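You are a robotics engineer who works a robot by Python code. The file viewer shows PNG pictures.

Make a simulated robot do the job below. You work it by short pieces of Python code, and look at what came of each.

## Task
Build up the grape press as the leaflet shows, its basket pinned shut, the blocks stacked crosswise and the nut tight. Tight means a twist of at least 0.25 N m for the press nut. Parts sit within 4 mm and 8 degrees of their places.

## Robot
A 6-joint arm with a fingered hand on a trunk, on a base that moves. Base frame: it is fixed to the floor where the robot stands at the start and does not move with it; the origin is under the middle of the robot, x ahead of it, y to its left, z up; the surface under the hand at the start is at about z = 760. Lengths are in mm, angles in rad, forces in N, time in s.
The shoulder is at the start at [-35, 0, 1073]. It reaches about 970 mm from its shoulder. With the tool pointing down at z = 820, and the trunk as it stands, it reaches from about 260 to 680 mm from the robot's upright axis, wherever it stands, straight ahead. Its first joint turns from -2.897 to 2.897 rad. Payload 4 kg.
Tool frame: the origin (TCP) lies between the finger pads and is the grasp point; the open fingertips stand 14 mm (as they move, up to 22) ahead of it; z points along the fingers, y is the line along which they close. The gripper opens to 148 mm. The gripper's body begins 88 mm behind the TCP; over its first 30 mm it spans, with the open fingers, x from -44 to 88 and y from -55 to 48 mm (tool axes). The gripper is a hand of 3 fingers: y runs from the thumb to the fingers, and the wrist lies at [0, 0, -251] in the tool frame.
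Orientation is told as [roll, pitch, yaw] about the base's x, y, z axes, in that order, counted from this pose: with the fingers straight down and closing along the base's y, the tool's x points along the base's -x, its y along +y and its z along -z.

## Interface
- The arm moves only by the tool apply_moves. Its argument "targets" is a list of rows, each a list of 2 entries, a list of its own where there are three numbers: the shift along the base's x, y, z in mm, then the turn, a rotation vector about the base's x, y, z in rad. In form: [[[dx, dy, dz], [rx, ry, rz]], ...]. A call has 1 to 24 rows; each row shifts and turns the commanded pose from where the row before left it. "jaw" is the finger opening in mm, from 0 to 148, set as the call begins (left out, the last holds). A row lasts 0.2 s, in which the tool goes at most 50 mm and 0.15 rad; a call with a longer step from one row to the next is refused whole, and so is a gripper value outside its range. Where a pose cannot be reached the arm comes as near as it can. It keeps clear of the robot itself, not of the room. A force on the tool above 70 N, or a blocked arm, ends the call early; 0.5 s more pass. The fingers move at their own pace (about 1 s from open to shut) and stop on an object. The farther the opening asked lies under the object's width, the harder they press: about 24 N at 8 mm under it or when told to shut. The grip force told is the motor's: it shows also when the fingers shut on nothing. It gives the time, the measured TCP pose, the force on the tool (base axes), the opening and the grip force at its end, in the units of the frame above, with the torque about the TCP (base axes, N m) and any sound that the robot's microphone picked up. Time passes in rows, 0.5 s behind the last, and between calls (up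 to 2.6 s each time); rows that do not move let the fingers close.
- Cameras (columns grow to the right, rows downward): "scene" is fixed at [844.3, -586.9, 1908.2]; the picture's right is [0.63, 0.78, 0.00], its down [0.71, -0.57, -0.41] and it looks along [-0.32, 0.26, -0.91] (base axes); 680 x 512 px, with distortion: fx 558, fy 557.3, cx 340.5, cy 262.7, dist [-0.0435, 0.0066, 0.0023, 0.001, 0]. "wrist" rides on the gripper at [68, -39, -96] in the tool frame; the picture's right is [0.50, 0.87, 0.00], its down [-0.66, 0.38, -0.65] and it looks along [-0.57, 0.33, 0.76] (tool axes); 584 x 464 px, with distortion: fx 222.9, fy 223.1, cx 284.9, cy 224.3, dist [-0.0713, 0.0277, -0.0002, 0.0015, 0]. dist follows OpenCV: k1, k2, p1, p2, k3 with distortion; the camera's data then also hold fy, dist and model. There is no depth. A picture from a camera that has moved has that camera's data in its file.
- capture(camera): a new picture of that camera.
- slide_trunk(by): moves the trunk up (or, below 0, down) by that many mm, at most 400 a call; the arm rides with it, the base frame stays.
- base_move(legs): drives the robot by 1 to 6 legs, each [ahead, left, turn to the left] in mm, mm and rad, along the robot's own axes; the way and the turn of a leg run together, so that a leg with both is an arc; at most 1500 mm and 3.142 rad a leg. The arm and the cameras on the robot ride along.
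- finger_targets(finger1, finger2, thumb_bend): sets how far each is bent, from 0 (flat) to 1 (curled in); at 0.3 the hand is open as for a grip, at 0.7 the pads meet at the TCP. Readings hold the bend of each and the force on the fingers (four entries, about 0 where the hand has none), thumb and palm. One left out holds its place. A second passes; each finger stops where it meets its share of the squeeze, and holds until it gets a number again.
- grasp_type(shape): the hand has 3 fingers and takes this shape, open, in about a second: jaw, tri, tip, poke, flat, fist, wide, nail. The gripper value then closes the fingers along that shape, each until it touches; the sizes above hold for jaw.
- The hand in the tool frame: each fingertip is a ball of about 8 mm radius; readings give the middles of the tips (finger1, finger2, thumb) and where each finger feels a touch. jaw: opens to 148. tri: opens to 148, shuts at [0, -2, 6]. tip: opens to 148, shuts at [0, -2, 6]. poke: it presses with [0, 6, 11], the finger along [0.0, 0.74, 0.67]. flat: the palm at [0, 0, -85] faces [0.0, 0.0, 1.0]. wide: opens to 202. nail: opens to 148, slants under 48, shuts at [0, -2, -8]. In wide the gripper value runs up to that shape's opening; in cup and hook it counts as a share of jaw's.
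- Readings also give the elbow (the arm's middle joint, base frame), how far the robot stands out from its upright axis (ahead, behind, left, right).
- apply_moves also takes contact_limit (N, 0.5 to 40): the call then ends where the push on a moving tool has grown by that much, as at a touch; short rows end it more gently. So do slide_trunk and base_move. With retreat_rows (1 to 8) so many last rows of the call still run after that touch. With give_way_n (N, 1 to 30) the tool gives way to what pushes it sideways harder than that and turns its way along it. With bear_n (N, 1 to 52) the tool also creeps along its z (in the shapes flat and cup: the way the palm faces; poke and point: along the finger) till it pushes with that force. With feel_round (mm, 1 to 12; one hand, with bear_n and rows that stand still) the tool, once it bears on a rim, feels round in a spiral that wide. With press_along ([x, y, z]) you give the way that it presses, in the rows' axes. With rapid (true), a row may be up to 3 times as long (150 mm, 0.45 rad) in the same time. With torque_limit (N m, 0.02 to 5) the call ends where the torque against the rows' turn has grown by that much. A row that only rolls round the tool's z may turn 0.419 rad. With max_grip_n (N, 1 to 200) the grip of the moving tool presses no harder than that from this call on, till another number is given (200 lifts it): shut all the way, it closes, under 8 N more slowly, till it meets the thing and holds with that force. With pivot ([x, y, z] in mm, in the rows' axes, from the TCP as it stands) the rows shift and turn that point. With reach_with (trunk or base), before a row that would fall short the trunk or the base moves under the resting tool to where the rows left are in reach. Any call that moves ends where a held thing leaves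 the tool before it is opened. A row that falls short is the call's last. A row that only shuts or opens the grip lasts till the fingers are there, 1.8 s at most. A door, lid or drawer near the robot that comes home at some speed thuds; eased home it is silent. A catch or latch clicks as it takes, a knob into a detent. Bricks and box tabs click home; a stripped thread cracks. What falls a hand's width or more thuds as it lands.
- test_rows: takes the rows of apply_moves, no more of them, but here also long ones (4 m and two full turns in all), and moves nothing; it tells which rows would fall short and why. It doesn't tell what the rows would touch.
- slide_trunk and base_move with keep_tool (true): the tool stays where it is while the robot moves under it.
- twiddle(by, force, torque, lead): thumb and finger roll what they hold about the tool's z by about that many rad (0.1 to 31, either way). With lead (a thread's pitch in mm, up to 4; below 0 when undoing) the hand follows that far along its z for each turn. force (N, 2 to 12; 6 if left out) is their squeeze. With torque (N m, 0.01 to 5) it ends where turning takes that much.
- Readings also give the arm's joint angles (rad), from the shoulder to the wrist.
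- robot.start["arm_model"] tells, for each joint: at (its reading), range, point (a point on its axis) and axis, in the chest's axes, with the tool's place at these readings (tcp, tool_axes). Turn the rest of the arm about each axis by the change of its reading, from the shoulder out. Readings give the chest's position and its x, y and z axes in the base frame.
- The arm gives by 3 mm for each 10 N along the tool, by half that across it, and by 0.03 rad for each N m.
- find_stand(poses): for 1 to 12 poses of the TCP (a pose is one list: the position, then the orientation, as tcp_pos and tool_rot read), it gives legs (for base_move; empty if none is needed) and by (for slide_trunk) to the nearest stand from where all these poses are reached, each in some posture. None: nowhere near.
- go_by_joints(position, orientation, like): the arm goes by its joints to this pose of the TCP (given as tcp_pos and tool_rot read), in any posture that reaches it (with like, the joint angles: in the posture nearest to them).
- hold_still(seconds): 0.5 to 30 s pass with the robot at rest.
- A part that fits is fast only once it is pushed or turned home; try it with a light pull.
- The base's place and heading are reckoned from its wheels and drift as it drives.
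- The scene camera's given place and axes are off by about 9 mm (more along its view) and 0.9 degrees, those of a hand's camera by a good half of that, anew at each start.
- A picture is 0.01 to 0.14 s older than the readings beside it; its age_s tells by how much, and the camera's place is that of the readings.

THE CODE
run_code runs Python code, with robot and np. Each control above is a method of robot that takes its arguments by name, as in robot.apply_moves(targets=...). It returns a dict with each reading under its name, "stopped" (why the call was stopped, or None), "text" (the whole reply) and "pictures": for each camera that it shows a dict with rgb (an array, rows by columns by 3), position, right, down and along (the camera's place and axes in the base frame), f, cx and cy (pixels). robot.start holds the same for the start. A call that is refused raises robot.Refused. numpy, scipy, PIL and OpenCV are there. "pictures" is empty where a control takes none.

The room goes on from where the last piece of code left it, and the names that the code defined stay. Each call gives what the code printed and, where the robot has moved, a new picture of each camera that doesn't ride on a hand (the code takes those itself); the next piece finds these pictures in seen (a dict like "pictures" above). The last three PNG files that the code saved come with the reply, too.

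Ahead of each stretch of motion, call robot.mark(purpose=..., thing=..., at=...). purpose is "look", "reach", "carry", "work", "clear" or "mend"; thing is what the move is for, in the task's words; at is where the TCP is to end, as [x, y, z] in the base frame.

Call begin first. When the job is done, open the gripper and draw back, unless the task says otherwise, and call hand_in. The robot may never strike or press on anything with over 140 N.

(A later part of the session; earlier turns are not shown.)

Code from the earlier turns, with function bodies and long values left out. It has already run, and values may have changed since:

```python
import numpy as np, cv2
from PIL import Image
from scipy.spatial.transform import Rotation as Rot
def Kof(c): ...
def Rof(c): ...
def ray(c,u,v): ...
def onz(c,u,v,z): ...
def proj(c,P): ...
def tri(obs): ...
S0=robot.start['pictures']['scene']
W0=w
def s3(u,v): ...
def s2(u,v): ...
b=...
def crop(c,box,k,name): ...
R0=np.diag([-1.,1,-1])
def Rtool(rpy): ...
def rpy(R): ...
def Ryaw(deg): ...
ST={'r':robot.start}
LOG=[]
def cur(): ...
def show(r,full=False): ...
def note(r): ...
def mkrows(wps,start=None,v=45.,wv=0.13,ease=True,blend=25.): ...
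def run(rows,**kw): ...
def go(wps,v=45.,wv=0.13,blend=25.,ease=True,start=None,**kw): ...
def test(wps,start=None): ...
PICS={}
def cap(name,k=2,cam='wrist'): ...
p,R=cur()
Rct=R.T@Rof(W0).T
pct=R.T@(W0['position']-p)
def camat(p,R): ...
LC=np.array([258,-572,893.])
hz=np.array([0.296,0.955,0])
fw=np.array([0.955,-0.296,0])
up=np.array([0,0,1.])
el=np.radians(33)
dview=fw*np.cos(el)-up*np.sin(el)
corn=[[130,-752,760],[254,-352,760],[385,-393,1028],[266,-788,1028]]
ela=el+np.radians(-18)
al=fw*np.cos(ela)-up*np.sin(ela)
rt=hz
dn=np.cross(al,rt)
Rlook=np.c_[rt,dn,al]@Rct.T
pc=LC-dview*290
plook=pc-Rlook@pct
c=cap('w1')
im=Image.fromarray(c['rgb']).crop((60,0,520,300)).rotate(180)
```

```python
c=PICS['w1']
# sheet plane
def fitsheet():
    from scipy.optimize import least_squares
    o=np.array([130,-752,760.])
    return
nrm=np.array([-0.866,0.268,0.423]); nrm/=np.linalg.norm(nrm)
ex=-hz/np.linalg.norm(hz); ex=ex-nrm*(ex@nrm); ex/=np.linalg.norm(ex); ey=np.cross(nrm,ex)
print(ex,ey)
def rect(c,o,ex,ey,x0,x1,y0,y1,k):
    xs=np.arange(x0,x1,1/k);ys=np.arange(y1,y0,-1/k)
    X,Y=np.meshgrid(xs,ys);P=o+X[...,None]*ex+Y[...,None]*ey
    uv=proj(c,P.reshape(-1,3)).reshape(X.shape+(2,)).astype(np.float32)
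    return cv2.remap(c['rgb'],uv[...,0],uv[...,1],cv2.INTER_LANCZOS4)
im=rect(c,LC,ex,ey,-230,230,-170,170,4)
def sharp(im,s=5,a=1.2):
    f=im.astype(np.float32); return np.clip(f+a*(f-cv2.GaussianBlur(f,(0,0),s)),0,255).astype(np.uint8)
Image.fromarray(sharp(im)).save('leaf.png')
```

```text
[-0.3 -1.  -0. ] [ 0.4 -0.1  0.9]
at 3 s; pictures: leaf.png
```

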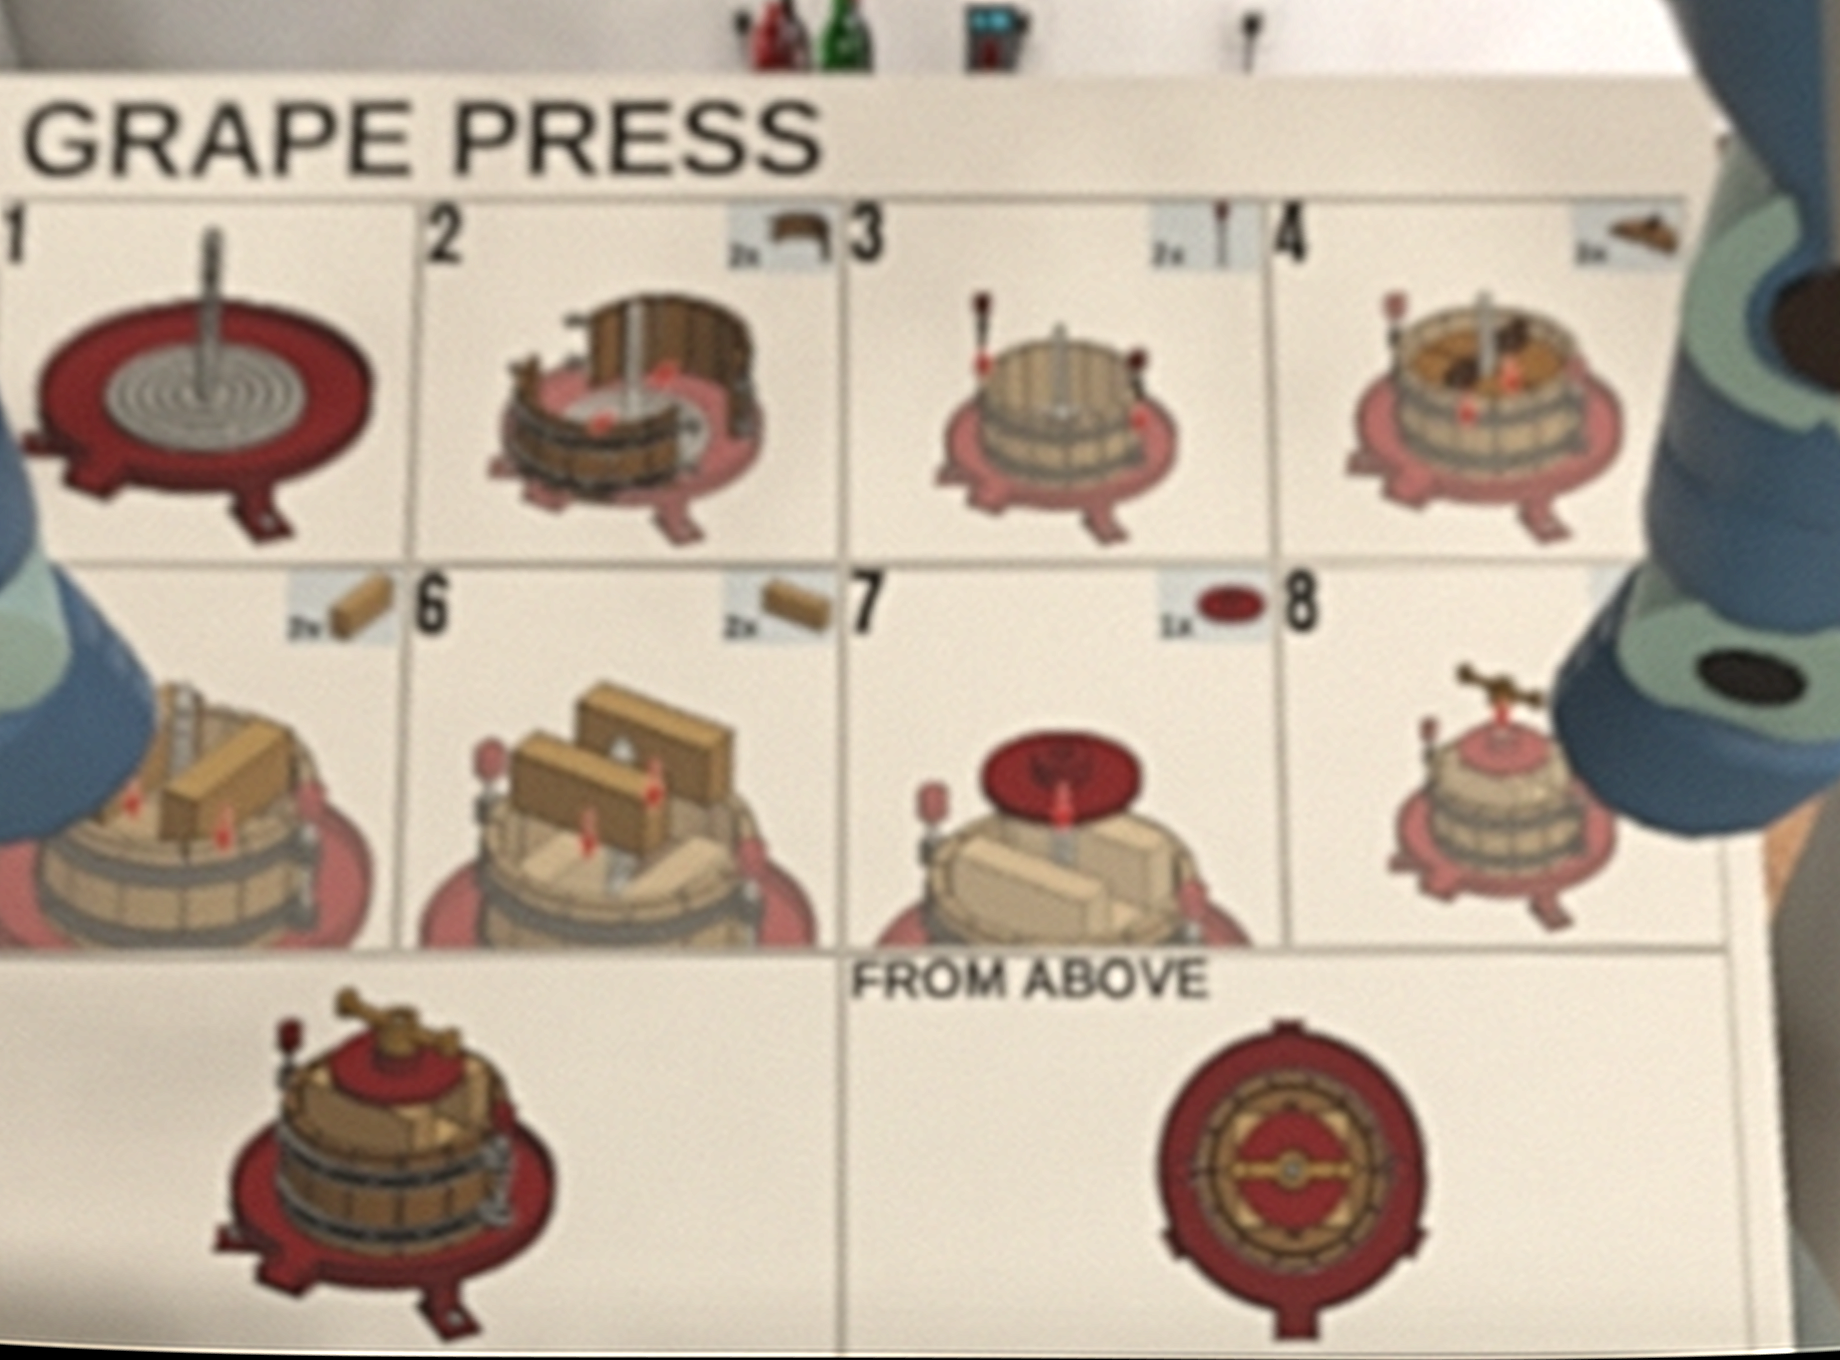

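```python
from scipy.optimize import least_squares
c=PICS['w1']
# wrist pixels (2x picture): top-left corner of the sheet, edge points
wTL=s2(908,531)
wtop=[s2(320,533),s2(600,533),s2(880,531)]
wleft=[s2(1024,20),s2(990,170),s2(915,505)]
wright=[s2(190,20),s2(222,190),s2(277,500)]
def sheet(x):
    o=np.array([x[0],x[1],x[7]]);a,l=x[2],x[3]
    ex=np.array([np.sin(a),-np.cos(a),0]);f=np.array([np.cos(a),np.sin(a),0]);ey=f*np.sin(l)+up*np.cos(l)
    return o,ex,ey,x[4],x[5]
def dline(c,uv,A,B):
    d=ray(c,*uv);n=np.cross(A-c['position'],B-c['position']);n/=np.linalg.norm(n);return d@n*c['f']
def res(x):
    o,ex,ey,W,H=sheet(x);BL=o-ex*W/2;BR=o+ex*W/2;TL=BL+ey*H;TR=BR+ey*H
    r=list(proj(c,TL)[0]-wTL)+[dline(c,q,TL,TR) for q in wtop]+[dline(c,q,TL,BL) for q in wleft]+[dline(c,q,TR,BR) for q in wright]
    r+=list(0.3*(proj(S0,TL)[0]-s3(793,660)))+list(0.3*(proj(S0,TR)[0]-s3(108,905)))+list(0.3*(proj(S0,BR)[0]-s3(247,865)))+[x[6],(x[7]-762)/2]
    return r
f=least_squares(res,[192,-552,-0.3,0.45,420,300,0,762]);print(np.round(f.x,3).tolist(),f.fun)
o,ex,ey,Wd,Ht=sheet(f.x); nrm=np.cross(ex,ey); print(nrm.round(3).tolist(),(c['position']-o)@nrm)
Image.fromarray(sharp(rect(c,o,ex,ey,-220,220,0,320,4))).save('leaf.png')
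```

```text
[176.196, -531.833, -0.277, 0.531, 437.94, 310.346, 0.0, 762.17] [ 0.5 -0.1 -0.3  0.4  0.1  0.5  1.8  0.1  1.1  0.1 -0.8  4.1 -2.7  0.2 -0.4  0.2 -2.2  0.   0.1]
[-0.83, 0.236, 0.506] 277.94773326783286
at 3 s; pictures: leaf.png
```

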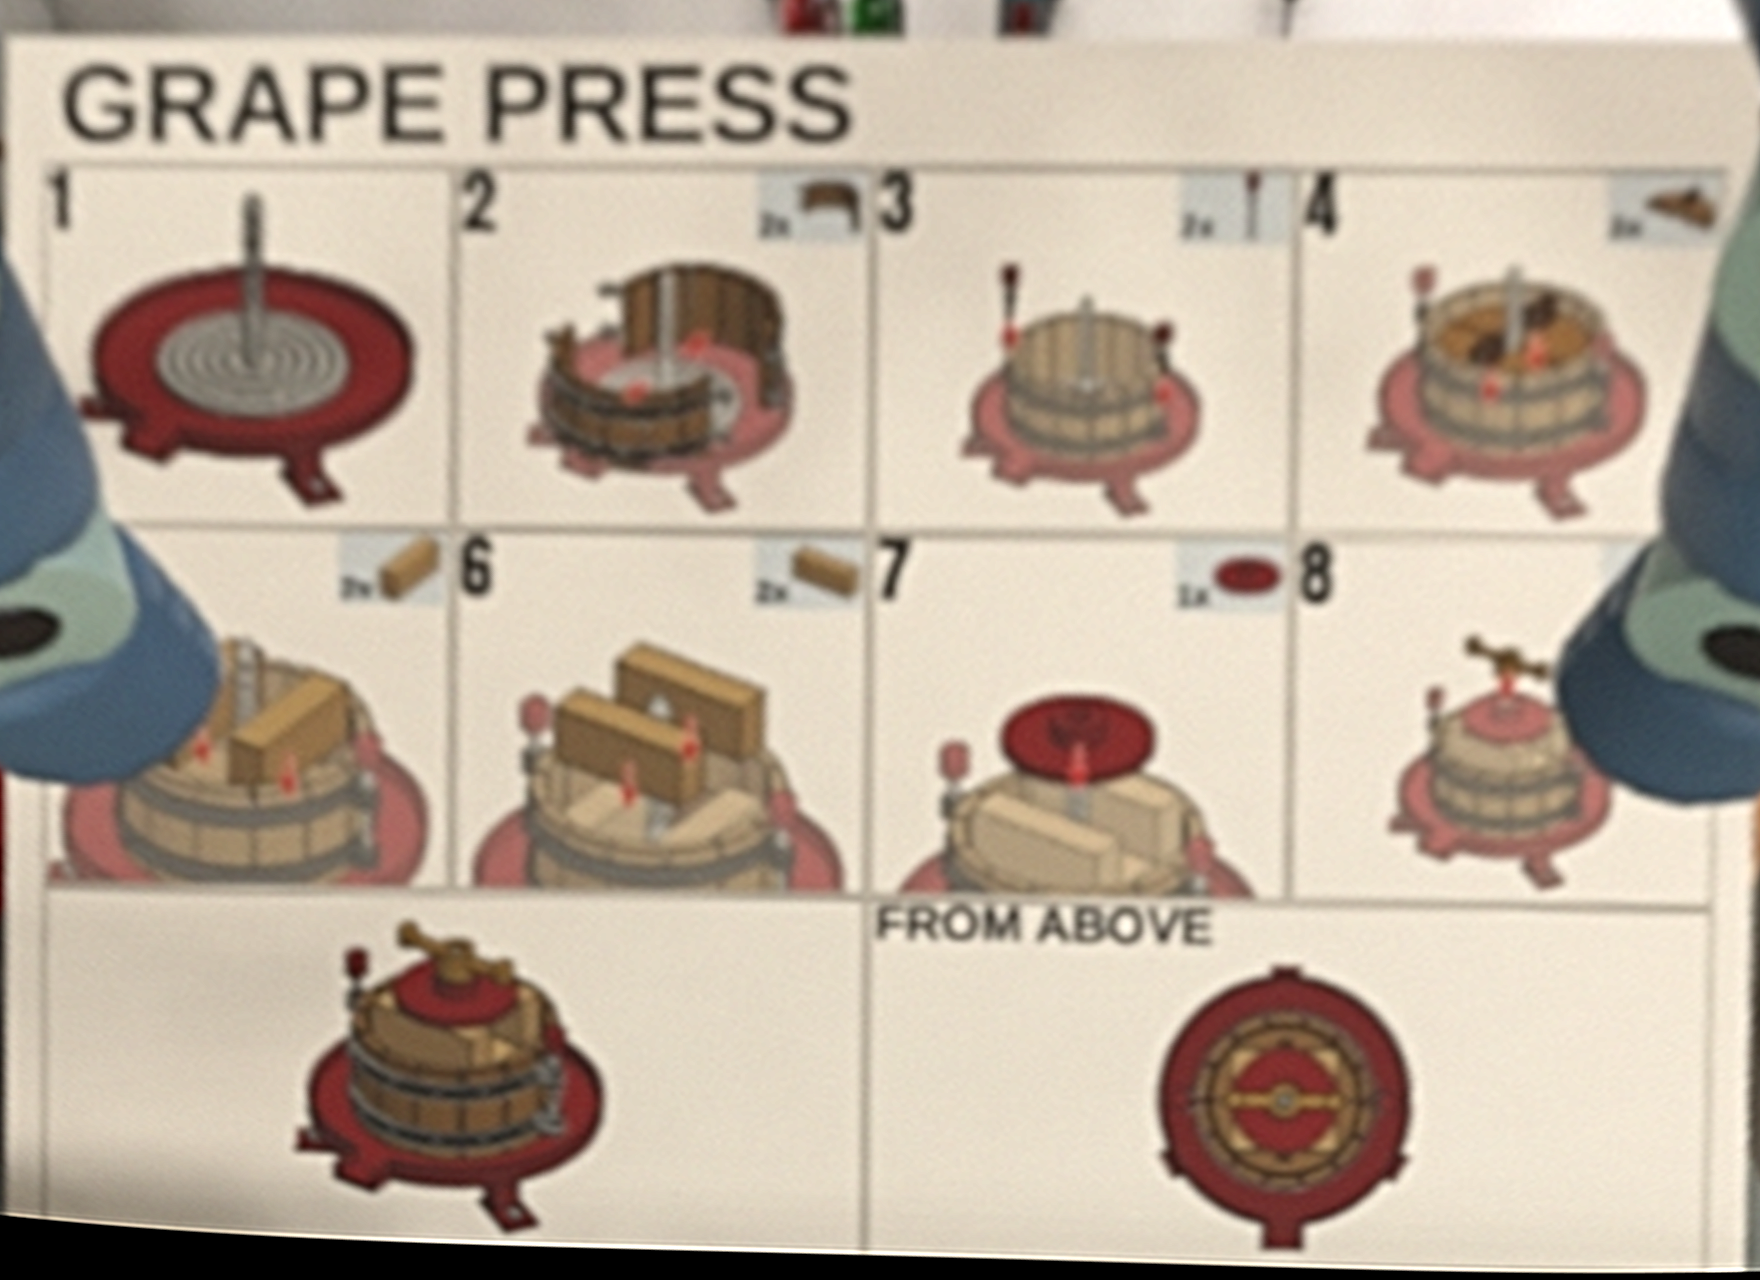

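```python
def closepose(fx,fy,d,tilt,roll=0):
    n=nrm/np.linalg.norm(nrm); foot=o+ex*fx+ey*fy; pc=foot+n*d
    t=np.radians(tilt); al=-n*np.cos(t)+ey*np.sin(t); rt=-ex; dn=np.cross(al,rt)
    R=Rot.from_rotvec(al*np.radians(roll)).as_matrix()@np.c_[rt,dn,al]@Rct.T; return pc-R@pct,R
for a in [(-10,75,168,27,0),(-10,75,168,27,10),(-10,75,168,27,-10)]:
    p2,R2=closepose(*a); tips=np.array(ST['r']['fingertips'])@R2.T+p2
    print(p2,np.degrees(rpy(R2)),'clear',(tips-o)@nrm-8,tips[:,2])
    print(proj(camat(p2,R2),[o+ex*x+ey*y for x,y in[(101,45),(101,10),(-55,135),(-150,135),(50,130),(-105,50)]]).tolist().__repr__()[:0],proj(camat(p2,R2),[o+ex*x+ey*y for x,y in[(101,45),(101,10),(-55,135),(-150,135),(50,130),(-105,50)]]).round().tolist())
    test([(p2,R2)])
```

```text
[ 196.8 -526.1  898.6] [ 27.2 -38.3 -55.4] clear [49.5 20.2 48.6] [865.7 953.5 865. ]
 [[112.0, 63.0], [86.0, -17.0], [341.0, 196.0], [456.0, 196.0], [209.0, 190.0], [432.0, 72.0]]
would fall short: row 1 (row 1: joint 6 at its end (1 is at the shoulder); short by 83.0 mm and 0.14 rad; another posture of the arm reaches the last pose; with reach_with the robot looks for a place from which the rows are in reach)
fingertips at the last pose, as now bent (base frame): [[192.0, -451.0, 864.0], [256.0, -542.0, 951.0], [154.0, -588.0, 863.0]]
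[ 197.1 -525.2  898.9] [ 36.2 -31.5 -61.1] clear [55.5 20.  43.4] [878.8 952.9 853.6]
 [[87.0, 96.0], [47.0, 21.0], [336.0, 186.0], [448.0, 167.0], [204.0, 204.0], [403.0, 49.0]]
would fall short: row 1 (row 1: joint 6 at its end (1 is at the shoulder); short by 54.0 mm and 0.105 rad; another posture of the arm reaches the last pose; with reach_with the robot looks for a place from which the rows are in reach)
fingertips at the last pose, as now bent (base frame): [[195.0, -445.0, 877.0], [253.0, -551.0, 951.0], [156.0, -580.0, 852.0]]
[ 196.6 -527.1  898.5] [ 16.4 -44.1 -47.7] clear [44.1 19.8 54.3] [853.8 952.5 877.7]
 [[143.0, 36.0], [131.0, -49.0], [345.0, 206.0], [458.0, 227.0], [216.0, 177.0], [456.0, 100.0]]
would fall short: row 1 (row 1: joint 6 at its end (1 is at the shoulder); short by 95.0 mm and 0.192 rad; another posture of the arm reaches the last pose; with reach_with the robot looks for a place from which the rows are in reach)
fingertips at the last pose, as now bent (base frame): [[189.0, -458.0, 852.0], [258.0, -534.0, 950.0], [153.0, -594.0, 876.0]]
at 3 s; pictures: scene
```

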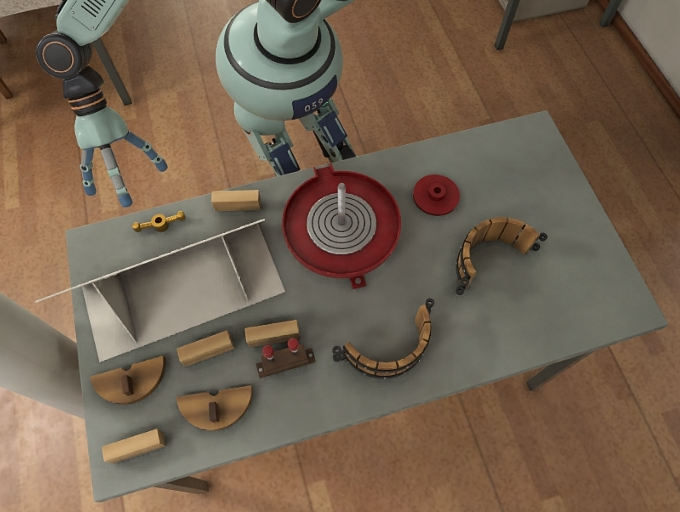

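```python
AM=robot.start['arm_model']; JI=[0,1,3,4,5,6]
QLO=np.array([AM['range'][i][0] for i in JI]);QHI=np.array([AM['range'][i][1] for i in JI])
def chest(r=None):
    r=r or ST['r']; return np.array(r['chest position'],float),np.array(r['chest axes'],float).T
def fk(q6,ch=None,pts=False):
    cp,cR=ch or chest(); T=np.eye(4); P=[]
    for k,i in enumerate(JI):
        a=np.array(AM['axis'][i]);a=a/np.linalg.norm(a);p=np.array(AM['point'][i])
        P.append(cp+cR@(T[:3,:3]@p+T[:3,3]))
        R=Rot.from_rotvec(a*(q6[k]-AM['at'][i])).as_matrix();M=np.eye(4);M[:3,:3]=R;M[:3,3]=p-R@p;T=T@M
    p=cp+cR@(T[:3,:3]@np.array(AM['tcp'])+T[:3,3]);R=cR@T[:3,:3]@np.array(AM['tool_axes']).T
    return (p,R,np.array(P)) if pts else (p,R)
def qnow(): return np.array(ST['r']['joint angles'])[JI]
def ik(p,R,q0=None,ch=None):
    q0=qnow() if q0 is None else q0
    def f(q):
        a,B=fk(q,ch); return np.r_[a-p,300*Rot.from_matrix(B@R.T).as_rotvec()]
    s=least_squares(f,q0); return s.x,np.linalg.norm(s.fun)
print(fk(qnow())[0],np.degrees(rpy(fk(qnow())[1])),cur()[0], chest())
for a in [(-10,75,168,27,20),(-10,75,168,27,30),(0,80,168,27,25),(10,85,168,25,25)]:
    p2,R2=closepose(*a); tips=np.array(ST['r']['fingertips'])@R2.T+p2
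    q,e=ik(p2,R2)
    print(a,p2,np.degrees(rpy(R2)),'clear',(tips-o)@nrm-8,tips[:,2],q.round(2).tolist(),round(e,1))
    print(proj(camat(p2,R2),[o+ex*x+ey*y for x,y in[(101,45),(101,10),(-55,135),(-150,135),(50,130),(-105,50)]]).round().tolist())
```

```text
[ 142.7 -535.  1016.1] [ 18.6 -29.1 -52.2] [ 141.8 -535.1 1015.8] (array([ -63.2,   -0.2, 1077.6]), array([[ 1. ,  0. ,  0.2],
       [ 0. ,  1. ,  0. ],
       [-0.2, -0. ,  1. ]]))
(-10, 75, 168, 27, 20) [ 197.4 -524.3  899.4] [ 43.8 -24.2 -65.3] clear [61.8 19.  38.9] [892.7 950.7 843.8] [1.49, 0.76, 1.71, 1.24, 1.12, -2.96] 0.0
[[68.0, 132.0], [16.0, 66.0], [328.0, 178.0], [436.0, 140.0], [202.0, 218.0], [371.0, 31.0]]
(-10, 75, 168, 27, 30) [ 197.7 -523.5  900. ] [ 50.5 -16.4 -68.2] clear [68.4 17.3 35.3] [907.1 947.  835.9] [1.5, 0.83, 1.61, 1.19, 1.25, -2.78] 0.0
[[55.0, 172.0], [-8.0, 115.0], [319.0, 171.0], [419.0, 115.0], [202.0, 232.0], [336.0, 19.0]]
(0, 80, 168, 27, 25) [ 197.2 -534.2  904. ] [ 47.3 -20.3 -66.9] clear [65.1 18.2 37. ] [904.2 953.4 843.9] [1.5, 0.81, 1.61, 1.2, 1.19, -2.84] 0.0
[[68.0, 137.0], [10.0, 72.0], [333.0, 164.0], [438.0, 116.0], [210.0, 215.0], [366.0, 8.0]]
(10, 85, 168, 25, 25) [ 196.4 -544.4  903.9] [ 45.6 -19.1 -66.4] clear [63.7 13.9 37.5] [904.9 951.2 844.8] [1.49, 0.82, 1.56, 1.16, 1.19, -2.77] 0.0
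[[85.0, 132.0], [35.0, 69.0], [346.0, 160.0], [451.0, 112.0], [222.0, 211.0], [380.0, 4.0]]
at 3 s; pictures: none, as the robot has not moved
```

```python
p2,R2=closepose(35,88,168,28,21); tips=np.array(ST['r']['fingertips'])@R2.T+p2
q,e=ik(p2,R2)
print(p2,(tips-o)@nrm-8,tips[:,2],q.round(2).tolist())
print(proj(camat(p2,R2),[o+ex*x+ey*y for x,y in[(101,45),(101,10),(130,45),(101,80),(-55,135),(-80,150),(-150,135),(50,130),(-105,50)]]).round().tolist())
assert abs(q[5])<2.95
robot.mark(purpose='look',thing='leaflet',at=p2.tolist())
go([(p2,R2)],v=30)
c=cap('w2')
Image.fromarray(sharp(rect(c,o,ex,ey,-150,150,0,200,6))).save('leaf.png')
```

```text
[ 191.6 -569.3  912.8] [63.1 21.1 38.4] [907.2 964.9 855.9] [1.51, 0.84, 1.51, 1.19, 1.19, -2.84]
[[114.0, 83.0], [64.0, 3.0], [69.0, 100.0], [147.0, 140.0], [376.0, 138.0], [406.0, 146.0], [485.0, 97.0], [247.0, 180.0], [435.0, -32.0]]
t 5.0 stop None pos [191.0, -568.5, 911.5] rpy° [ 45.6 -23.9 -66. ] F [0.2, 0.0, 0.2] M [0.03, 0.03, -0.02] gap 147.8 ff 0.1
   q [1.511, 0.841, 0.0, 1.506, 1.192, 1.197, -2.833] tips [[70.6, 41.3, 5.8], [-71.1, 40.9, 5.5], [-0.1, -81.3, 6.5]] fF [0.0, 0.1, 0.0, 0.0, 0.0, 0.1] base [2.7, -1.8, -0.001]
    ["joints allow a turn about the tool's z of: [5.76, -0.175]"]
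at 5 s; pictures: scene, w2.png, leaf.png
```

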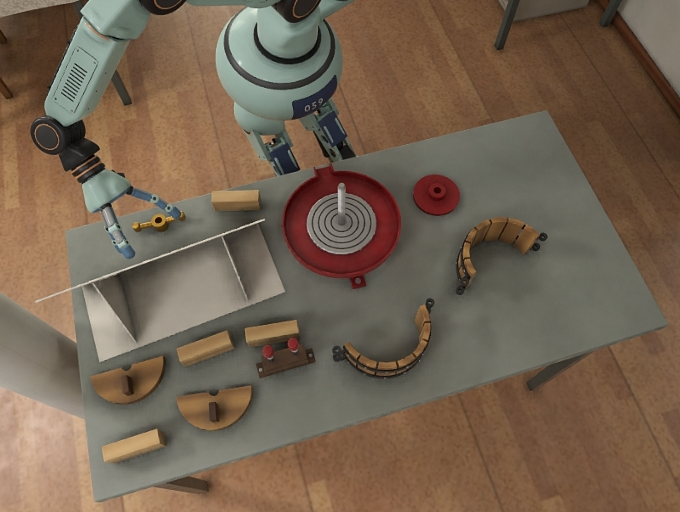

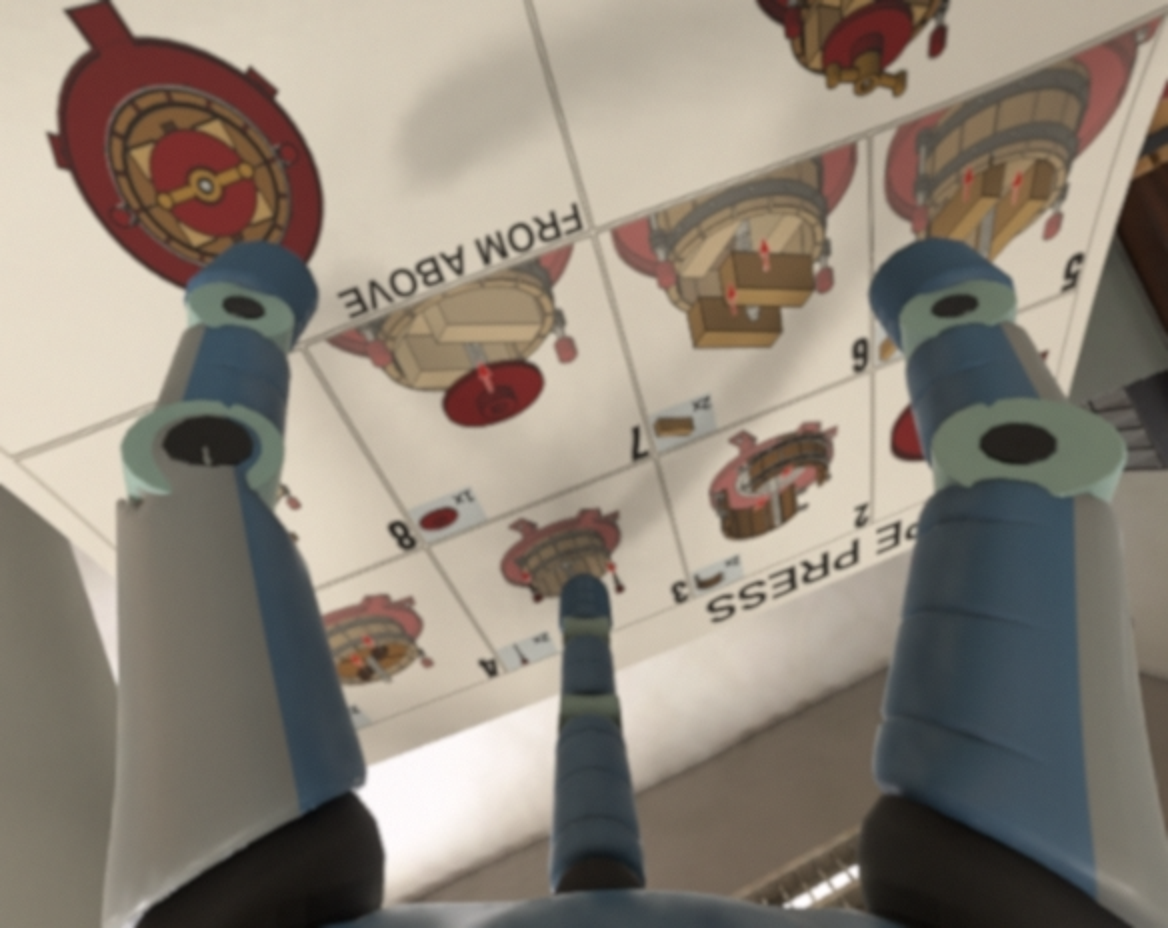

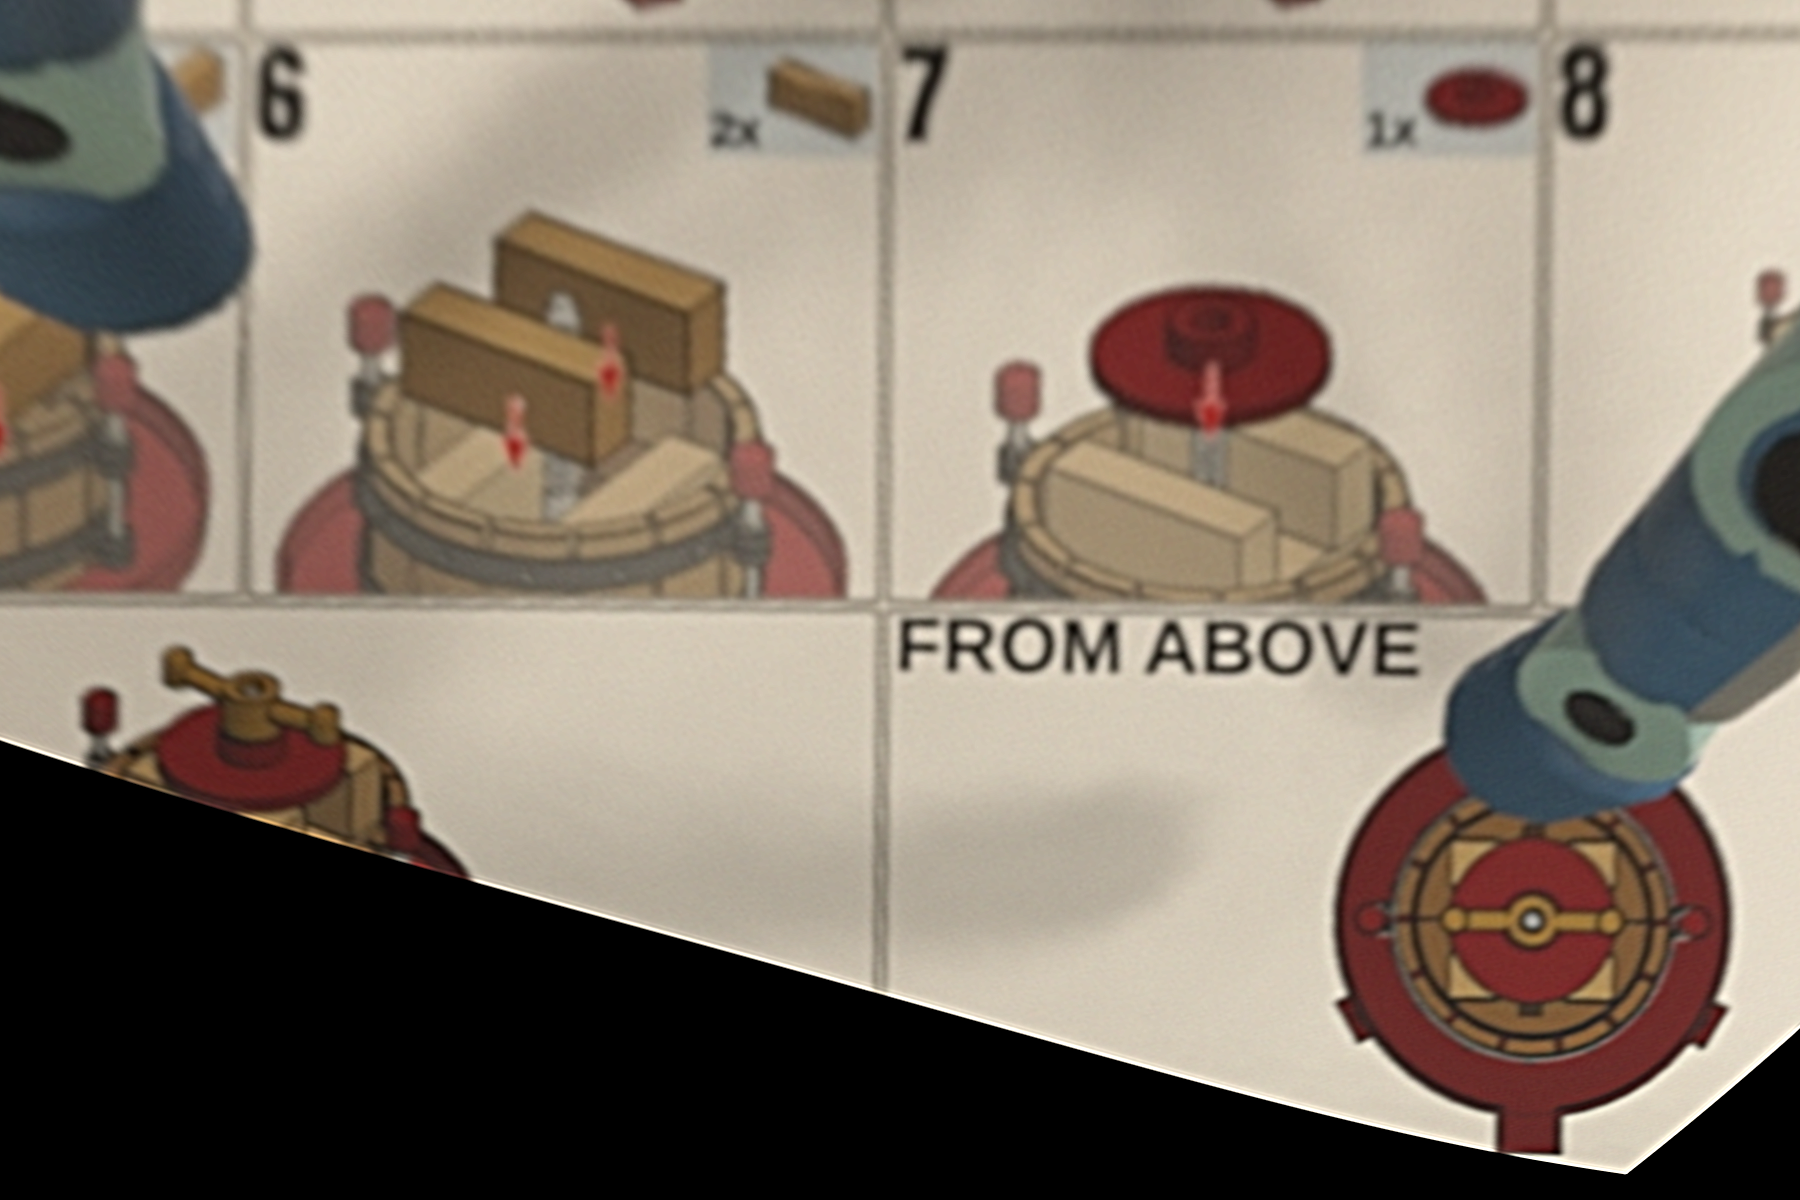

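```python
c=PICS['w2']
Image.fromarray(sharp(rect(c,o,ex,ey,68,142,10,84,16),12,1.0)).save('a.png')
Image.fromarray(sharp(rect(c,o,ex,ey,-215,-5,95,185,9),10,1.0)).save('b.png')
Image.fromarray(np.vstack([sharp(rect(c,o,ex,ey,-115,215,190,285,5.5),8,1.0),sharp(rect(PICS['w1'],o,ex,ey,-115,215,190,285,5.5),8,1.0)])).save('c.png')
```

```text
at 5 s; pictures: a.png, b.png, c.png
```

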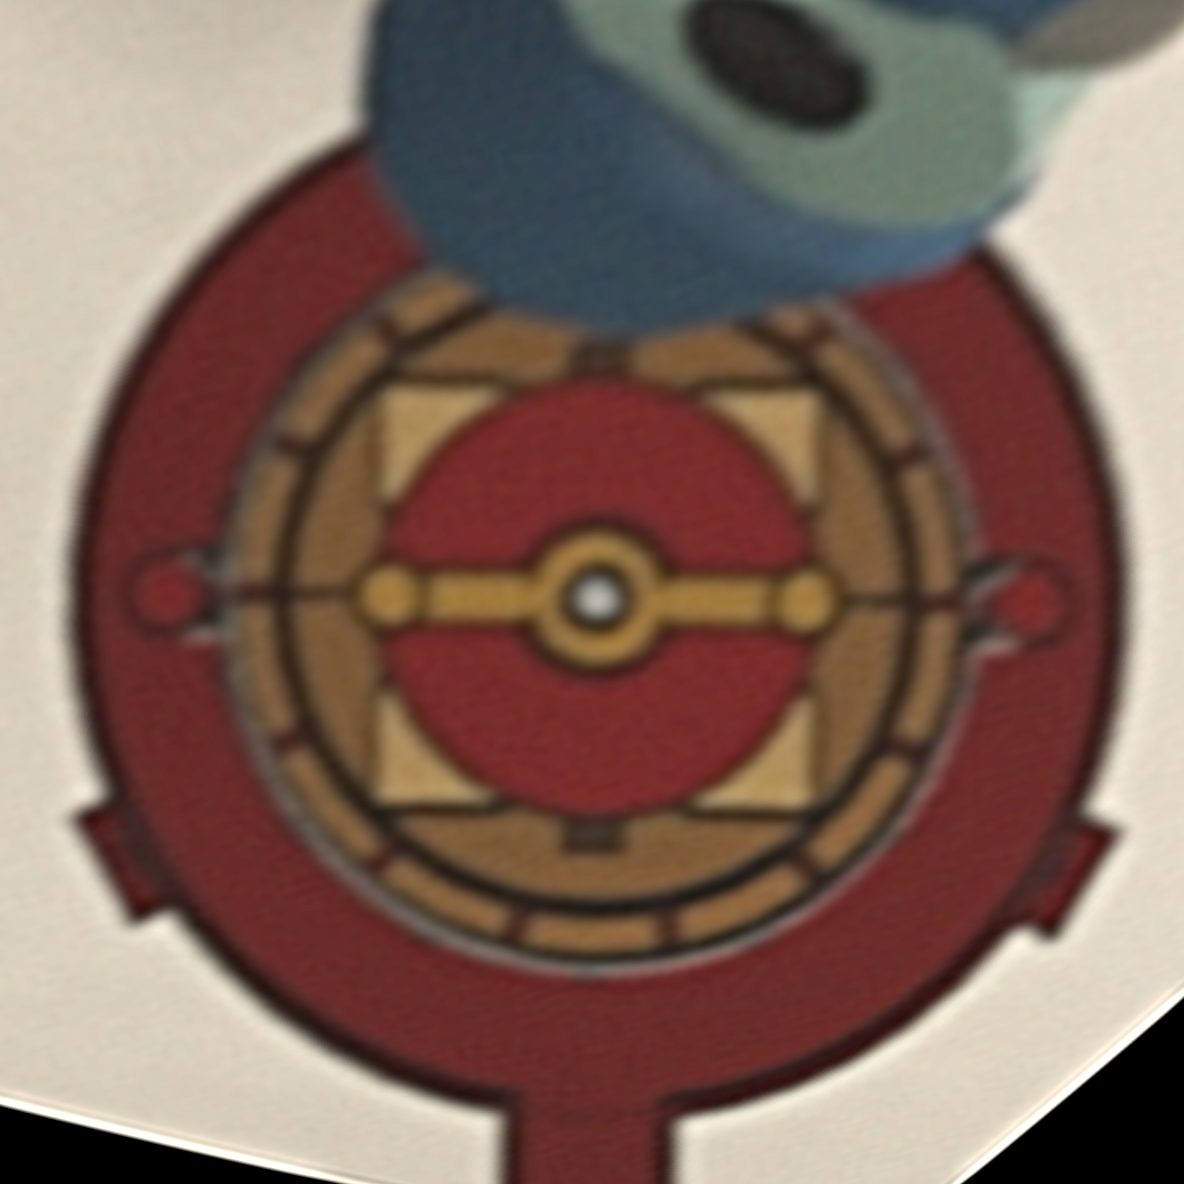

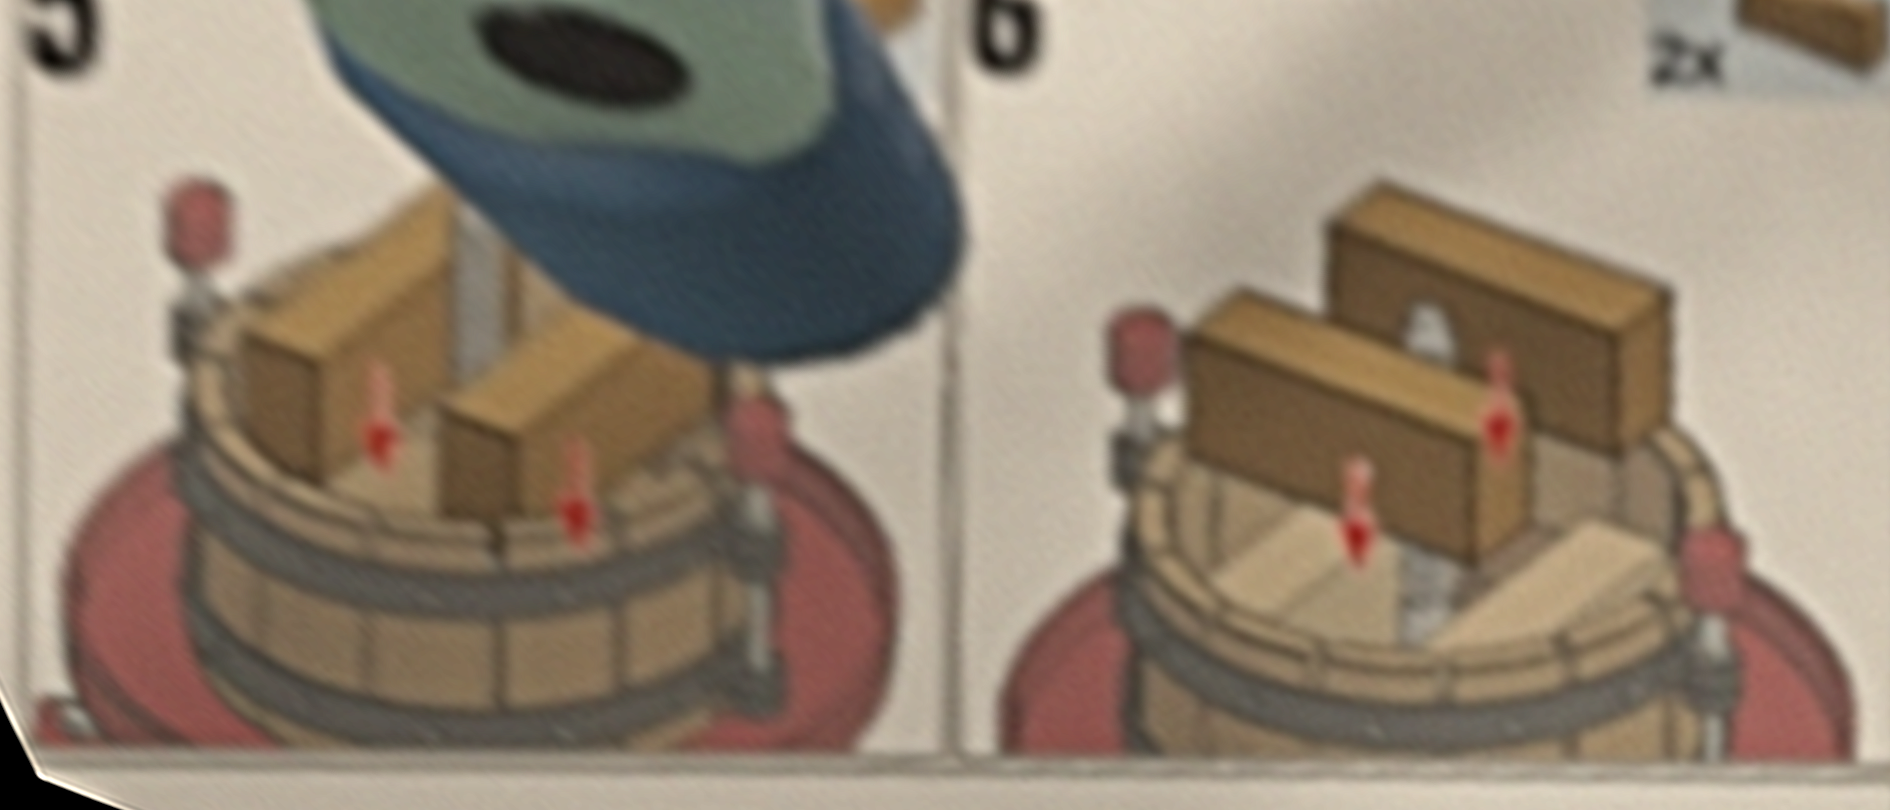

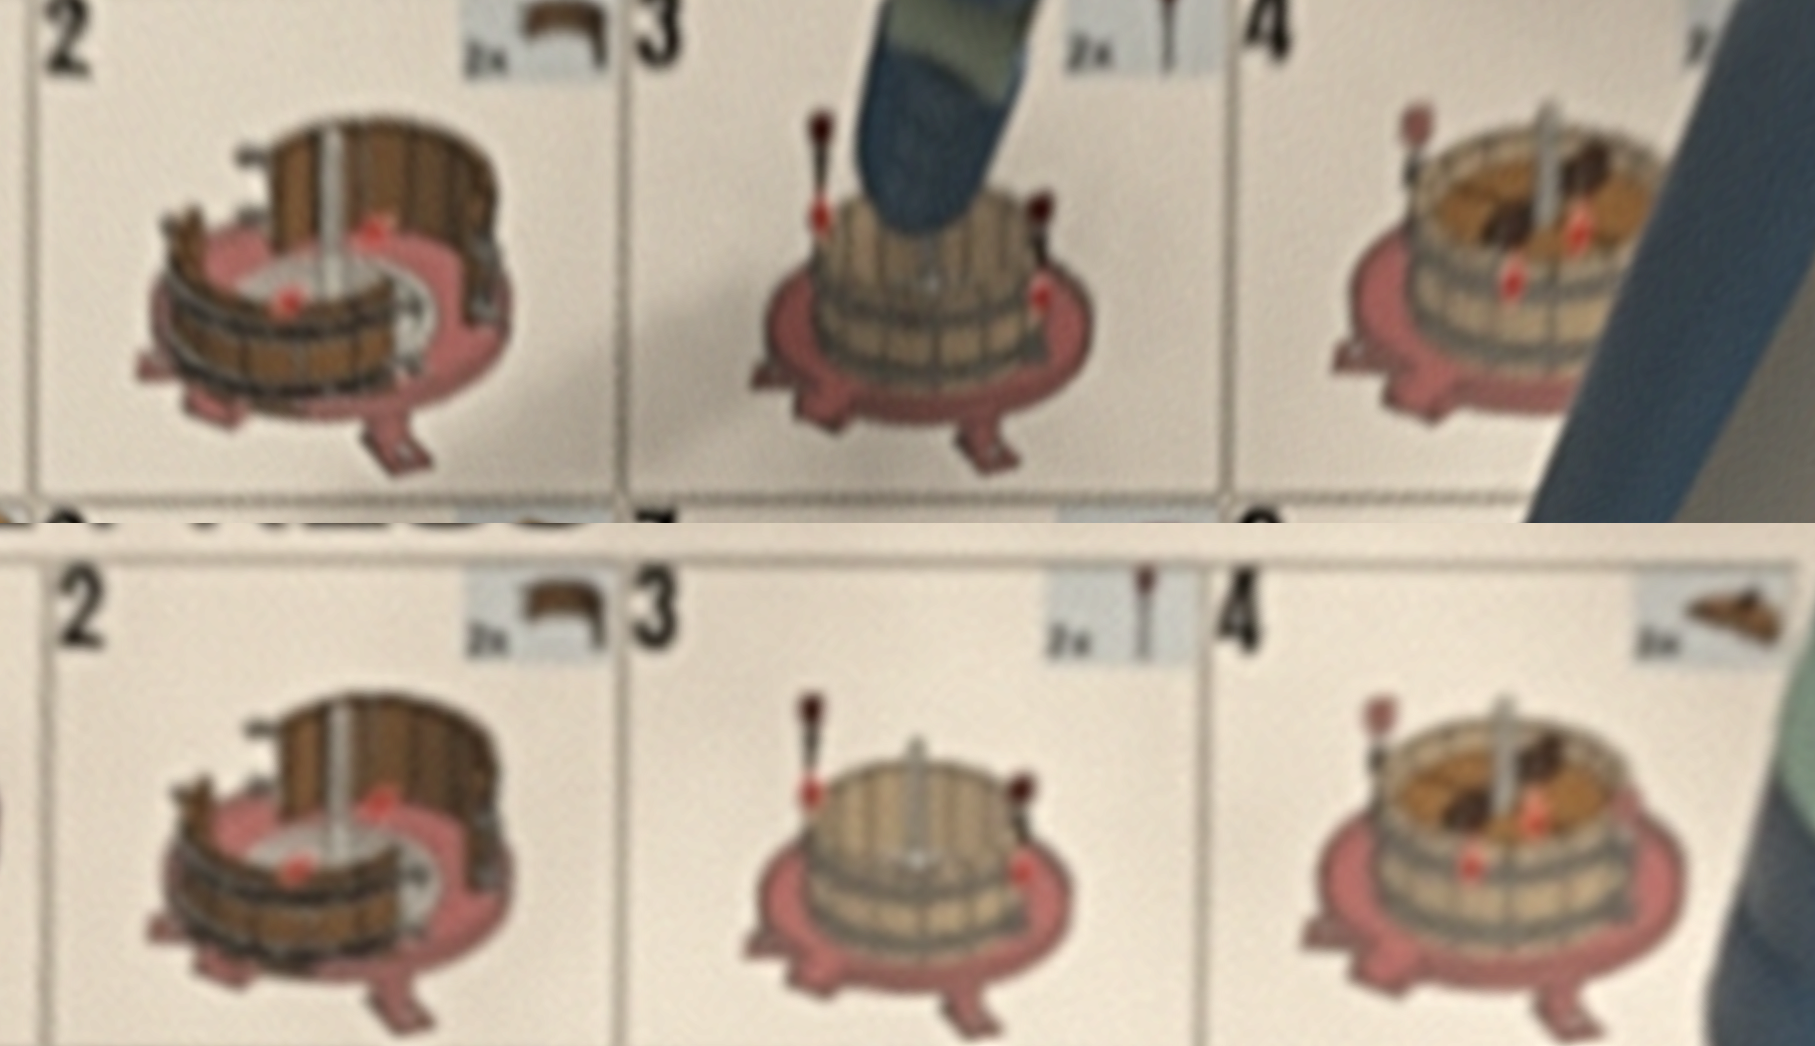

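```python
U=np.array([0.925,-0.379,0]);V=np.array([0.379,0.925,0])
def uv(u,v,z): return U*u+V*v+up*z
for x in (660,700,740,780,820):
    r=robot.find_stand(poses=[[[x,0,820],[0,0,-1.57]]]); print(x,r['text'])
for x in (260,220,180):
    r=robot.find_stand(poses=[[[x,0,820],[0,0,-1.57]]]); print(x,r['text'])
y=np.radians(-112)
sets=dict(A=[uv(790,-40,840),uv(555,220,840),uv(355,-46,870),uv(688,-278,860)],B=[uv(774,-575,795),uv(437,-46,850),uv(660,-568,790),uv(622,-402,795)],C=[uv(292,-266,795),uv(300,-448,790),uv(405,198,780),uv(437,-46,900)])
for k,v in sets.items():
    print(k,robot.find_stand(poses=[[p.tolist(),[0,0,y]] for p in v])['text'])
print('spout',onz(S0,*s3(968,497),805),'leg',onz(S0,*s3(1074,843),765))
def s7(u,v,b): return (b[0]+(u+.5)/7-.5,b[1]+(v+.5)/7-.5)
b=(420,160)
for nm,bot,top in [('h2 gap',(547,557),(613,440)),('h2 gap2',(440,567),(497,447))]:
    P=onz(S0,*s7(*bot,b),760)
    zs=np.arange(800,900,1.); e=[np.linalg.norm(proj(S0,[P[0],P[1],z])[0]-s7(*top,b)) for z in zs]; print(nm,P,zs[np.argmin(e)],min(e))
```

```text
Traceback (most recent call last):
  File "code12", line 5, in <module>
    r=robot.find_stand(poses=[[[x,0,820],[0,0,-1.57]]]); print(x,r['text'])
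Refused: a pose must be a list of 6 entries
at 5 s; pictures: none, as the robot has not moved
```

```python
for x in (660,700,740,780,820,260,220,180):
    r=robot.find_stand(poses=[[x,0,820,0,0,-1.57]]); print(x,r['text'])
y=np.radians(-112)
sets=dict(A=[uv(790,-40,840),uv(555,220,840),uv(355,-46,870),uv(688,-278,860)],B=[uv(774,-575,795),uv(437,-46,850),uv(660,-568,790),uv(622,-402,795)],C=[uv(292,-266,795),uv(300,-448,790),uv(405,198,780),uv(437,-46,900)])
for k,v in sets.items():
    print(k,robot.find_stand(poses=[p.tolist()+[0,0,y] for p in v])['text'])
print('spout',onz(S0,*s3(968,497),805),'leg',onz(S0,*s3(1074,843),765))
def s7(u,v,b): return (b[0]+(u+.5)/7-.5,b[1]+(v+.5)/7-.5)
b=(420,160)
for nm,bot,top in [('h2 gap',(547,557),(613,440)),('h2 gap2',(440,567),(497,447))]:
    P=onz(S0,*s7(*bot,b),760)
    zs=np.arange(800,900,1.); e=[np.linalg.norm(proj(S0,[P[0],P[1],z])[0]-s7(*top,b)) for z in zs]; print(nm,P,zs[np.argmin(e)],min(e))
```

```text
660 legs: [[150.0, 0.0, 0.0]]
by: 0.0
700 legs: [[150.0, 0.0, 0.0]]
by: 0.0
740 legs: [[225.0, 150.0, 0.0]]
by: 0.0
780 legs: [[225.0, 150.0, 0.0]]
by: 0.0
820 legs: [[225.0, 150.0, 0.0]]
by: 0.0
260 legs: []
by: 0.0
220 legs: [[-75.0, 0.0, 0.0]]
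by: 0.0
180 legs: [[-75.0, 0.0, 0.0]]
by: 0.0
A legs: None
by: None
B legs: [[975.0, -600.0, 0.0], [0.0, 0.0, -1.047]]
by: 0.0
C legs: []
by: 0.0
spout [ 237.1 -152.4  805. ] leg [ 503.8 -263.6  765. ]
h2 gap [625.1  55.3 760. ] 841.0 0.12954526126504637
h2 gap2 [605.6  25.  760. ] 842.0 0.6835379116873429
at 5 s; pictures: scene
```

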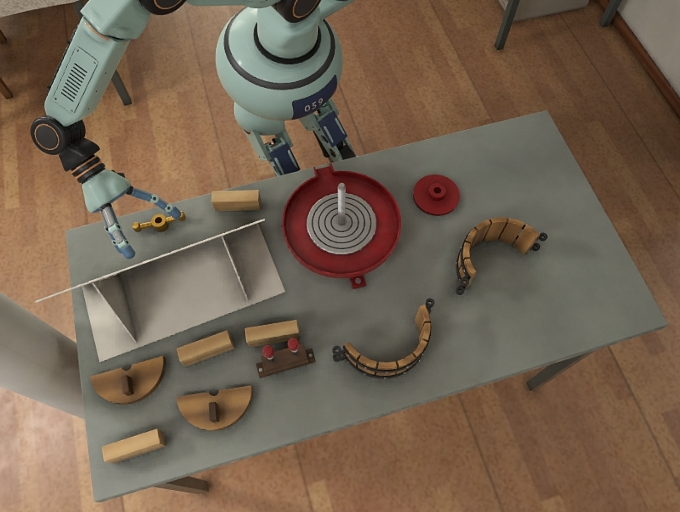

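```python
q0=np.array(robot.start['joint angles'])[JI]
ch=chest()
for x in (200,260,500,600,640,660,680,690):
    q,e=ik(np.array([x,0,835.]),Ryaw(-90),np.array([0.1,0.6,1.2,0,1.2,0]))
    print(x,q.round(2).tolist(),round(e,1),fk(q,pts=True)[2][[1,2,4]].round().tolist())
home=(np.array([341.6,-46.5,1132.8]),Ryaw(-60))
for x in (240,220,200,180,670,685):
    print(x,end=' ');test([(plook,Rlook),home,([x,0,850],Ryaw(-90))])
```

```text
200 [-0.0, 0.12, 2.7, -0.0, 0.16, 0.0] 0.0 [[-34.0, -0.0, 1073.0], [108.0, -0.0, 1421.0], [200.0, -0.0, 1086.0]]
260 [-0.0, 0.19, 2.52, -0.0, 0.26, 0.0] 0.0 [[-34.0, -0.0, 1073.0], [134.0, -0.0, 1410.0], [260.0, -0.0, 1086.0]]
500 [-0.0, 0.57, 1.7, -0.0, 0.71, 0.0] 0.0 [[-34.0, -0.0, 1073.0], [247.0, -0.0, 1324.0], [500.0, -0.0, 1086.0]]
600 [-0.0, 0.8, 1.22, -0.0, 0.96, 0.0] 0.0 [[-34.0, -0.0, 1073.0], [296.0, -0.0, 1254.0], [600.0, -0.0, 1086.0]]
640 [-0.0, 0.92, 0.96, -0.0, 1.09, 0.0] 0.0 [[-34.0, -0.0, 1073.0], [316.0, -0.0, 1212.0], [640.0, -0.0, 1086.0]]
660 [-0.0, 1.0, 0.79, -0.0, 1.18, 0.0] 0.0 [[-34.0, -0.0, 1073.0], [326.0, -0.0, 1183.0], [660.0, -0.0, 1086.0]]
680 [-0.0, 1.12, 0.55, -0.0, 1.3, 0.0] 0.0 [[-34.0, -0.0, 1073.0], [337.0, -0.0, 1140.0], [680.0, -0.0, 1086.0]]
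690 [-0.0, 1.26, 0.26, -0.0, 1.46, 0.0] 0.0 [[-34.0, -0.0, 1073.0], [342.0, -0.0, 1088.0], [690.0, -0.0, 1086.0]]
240 every row is in reach
fingertips at the last pose, as now bent (base frame): [[281.0, 71.0, 844.0], [282.0, -71.0, 844.0], [159.0, -1.0, 844.0]]
220 would fall short: row 3 (row 3: joint 3 at its end (1 is at the shoulder); short by 38.0 mm and 0.07 rad; the last pose is in reach with the trunk moved by -100.0 mm; with reach_with the robot looks for a place from which the rows are in reach)
fingertips at the last pose, as now bent (base frame): [[261.0, 71.0, 844.0], [262.0, -71.0, 844.0], [139.0, -1.0, 844.0]]
200 would fall short: row 3 (row 3: joint 3 at its end (1 is at the shoulder); short by 67.0 mm and 0.105 rad; the last pose is in reach with the trunk moved by -150.0 mm; with reach_with the robot looks for a place from which the rows are in reach)
fingertips at the last pose, as now bent (base frame): [[241.0, 71.0, 844.0], [242.0, -71.0, 844.0], [119.0, -1.0, 844.0]]
180 would fall short: row 3 (row 3: joint 3 at its end (1 is at the shoulder); short by 89.0 mm and 0.14 rad; the last pose is in reach with the trunk moved by -200.0 mm; with reach_with the robot looks for a place from which the rows are in reach)
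fingertips at the last pose, as now bent (base frame): [[221.0, 71.0, 844.0], [222.0, -71.0, 844.0], [99.0, -1.0, 844.0]]
670 every row is in reach
fingertips at the last pose, as now bent (base frame): [[711.0, 71.0, 844.0], [712.0, -71.0, 844.0], [589.0, -1.0, 844.0]]
685 every row is in reach
fingertips at the last pose, as now bent (base frame): [[726.0, 71.0, 844.0], [727.0, -71.0, 844.0], [604.0, -1.0, 844.0]]
at 5 s; pictures: scene
```

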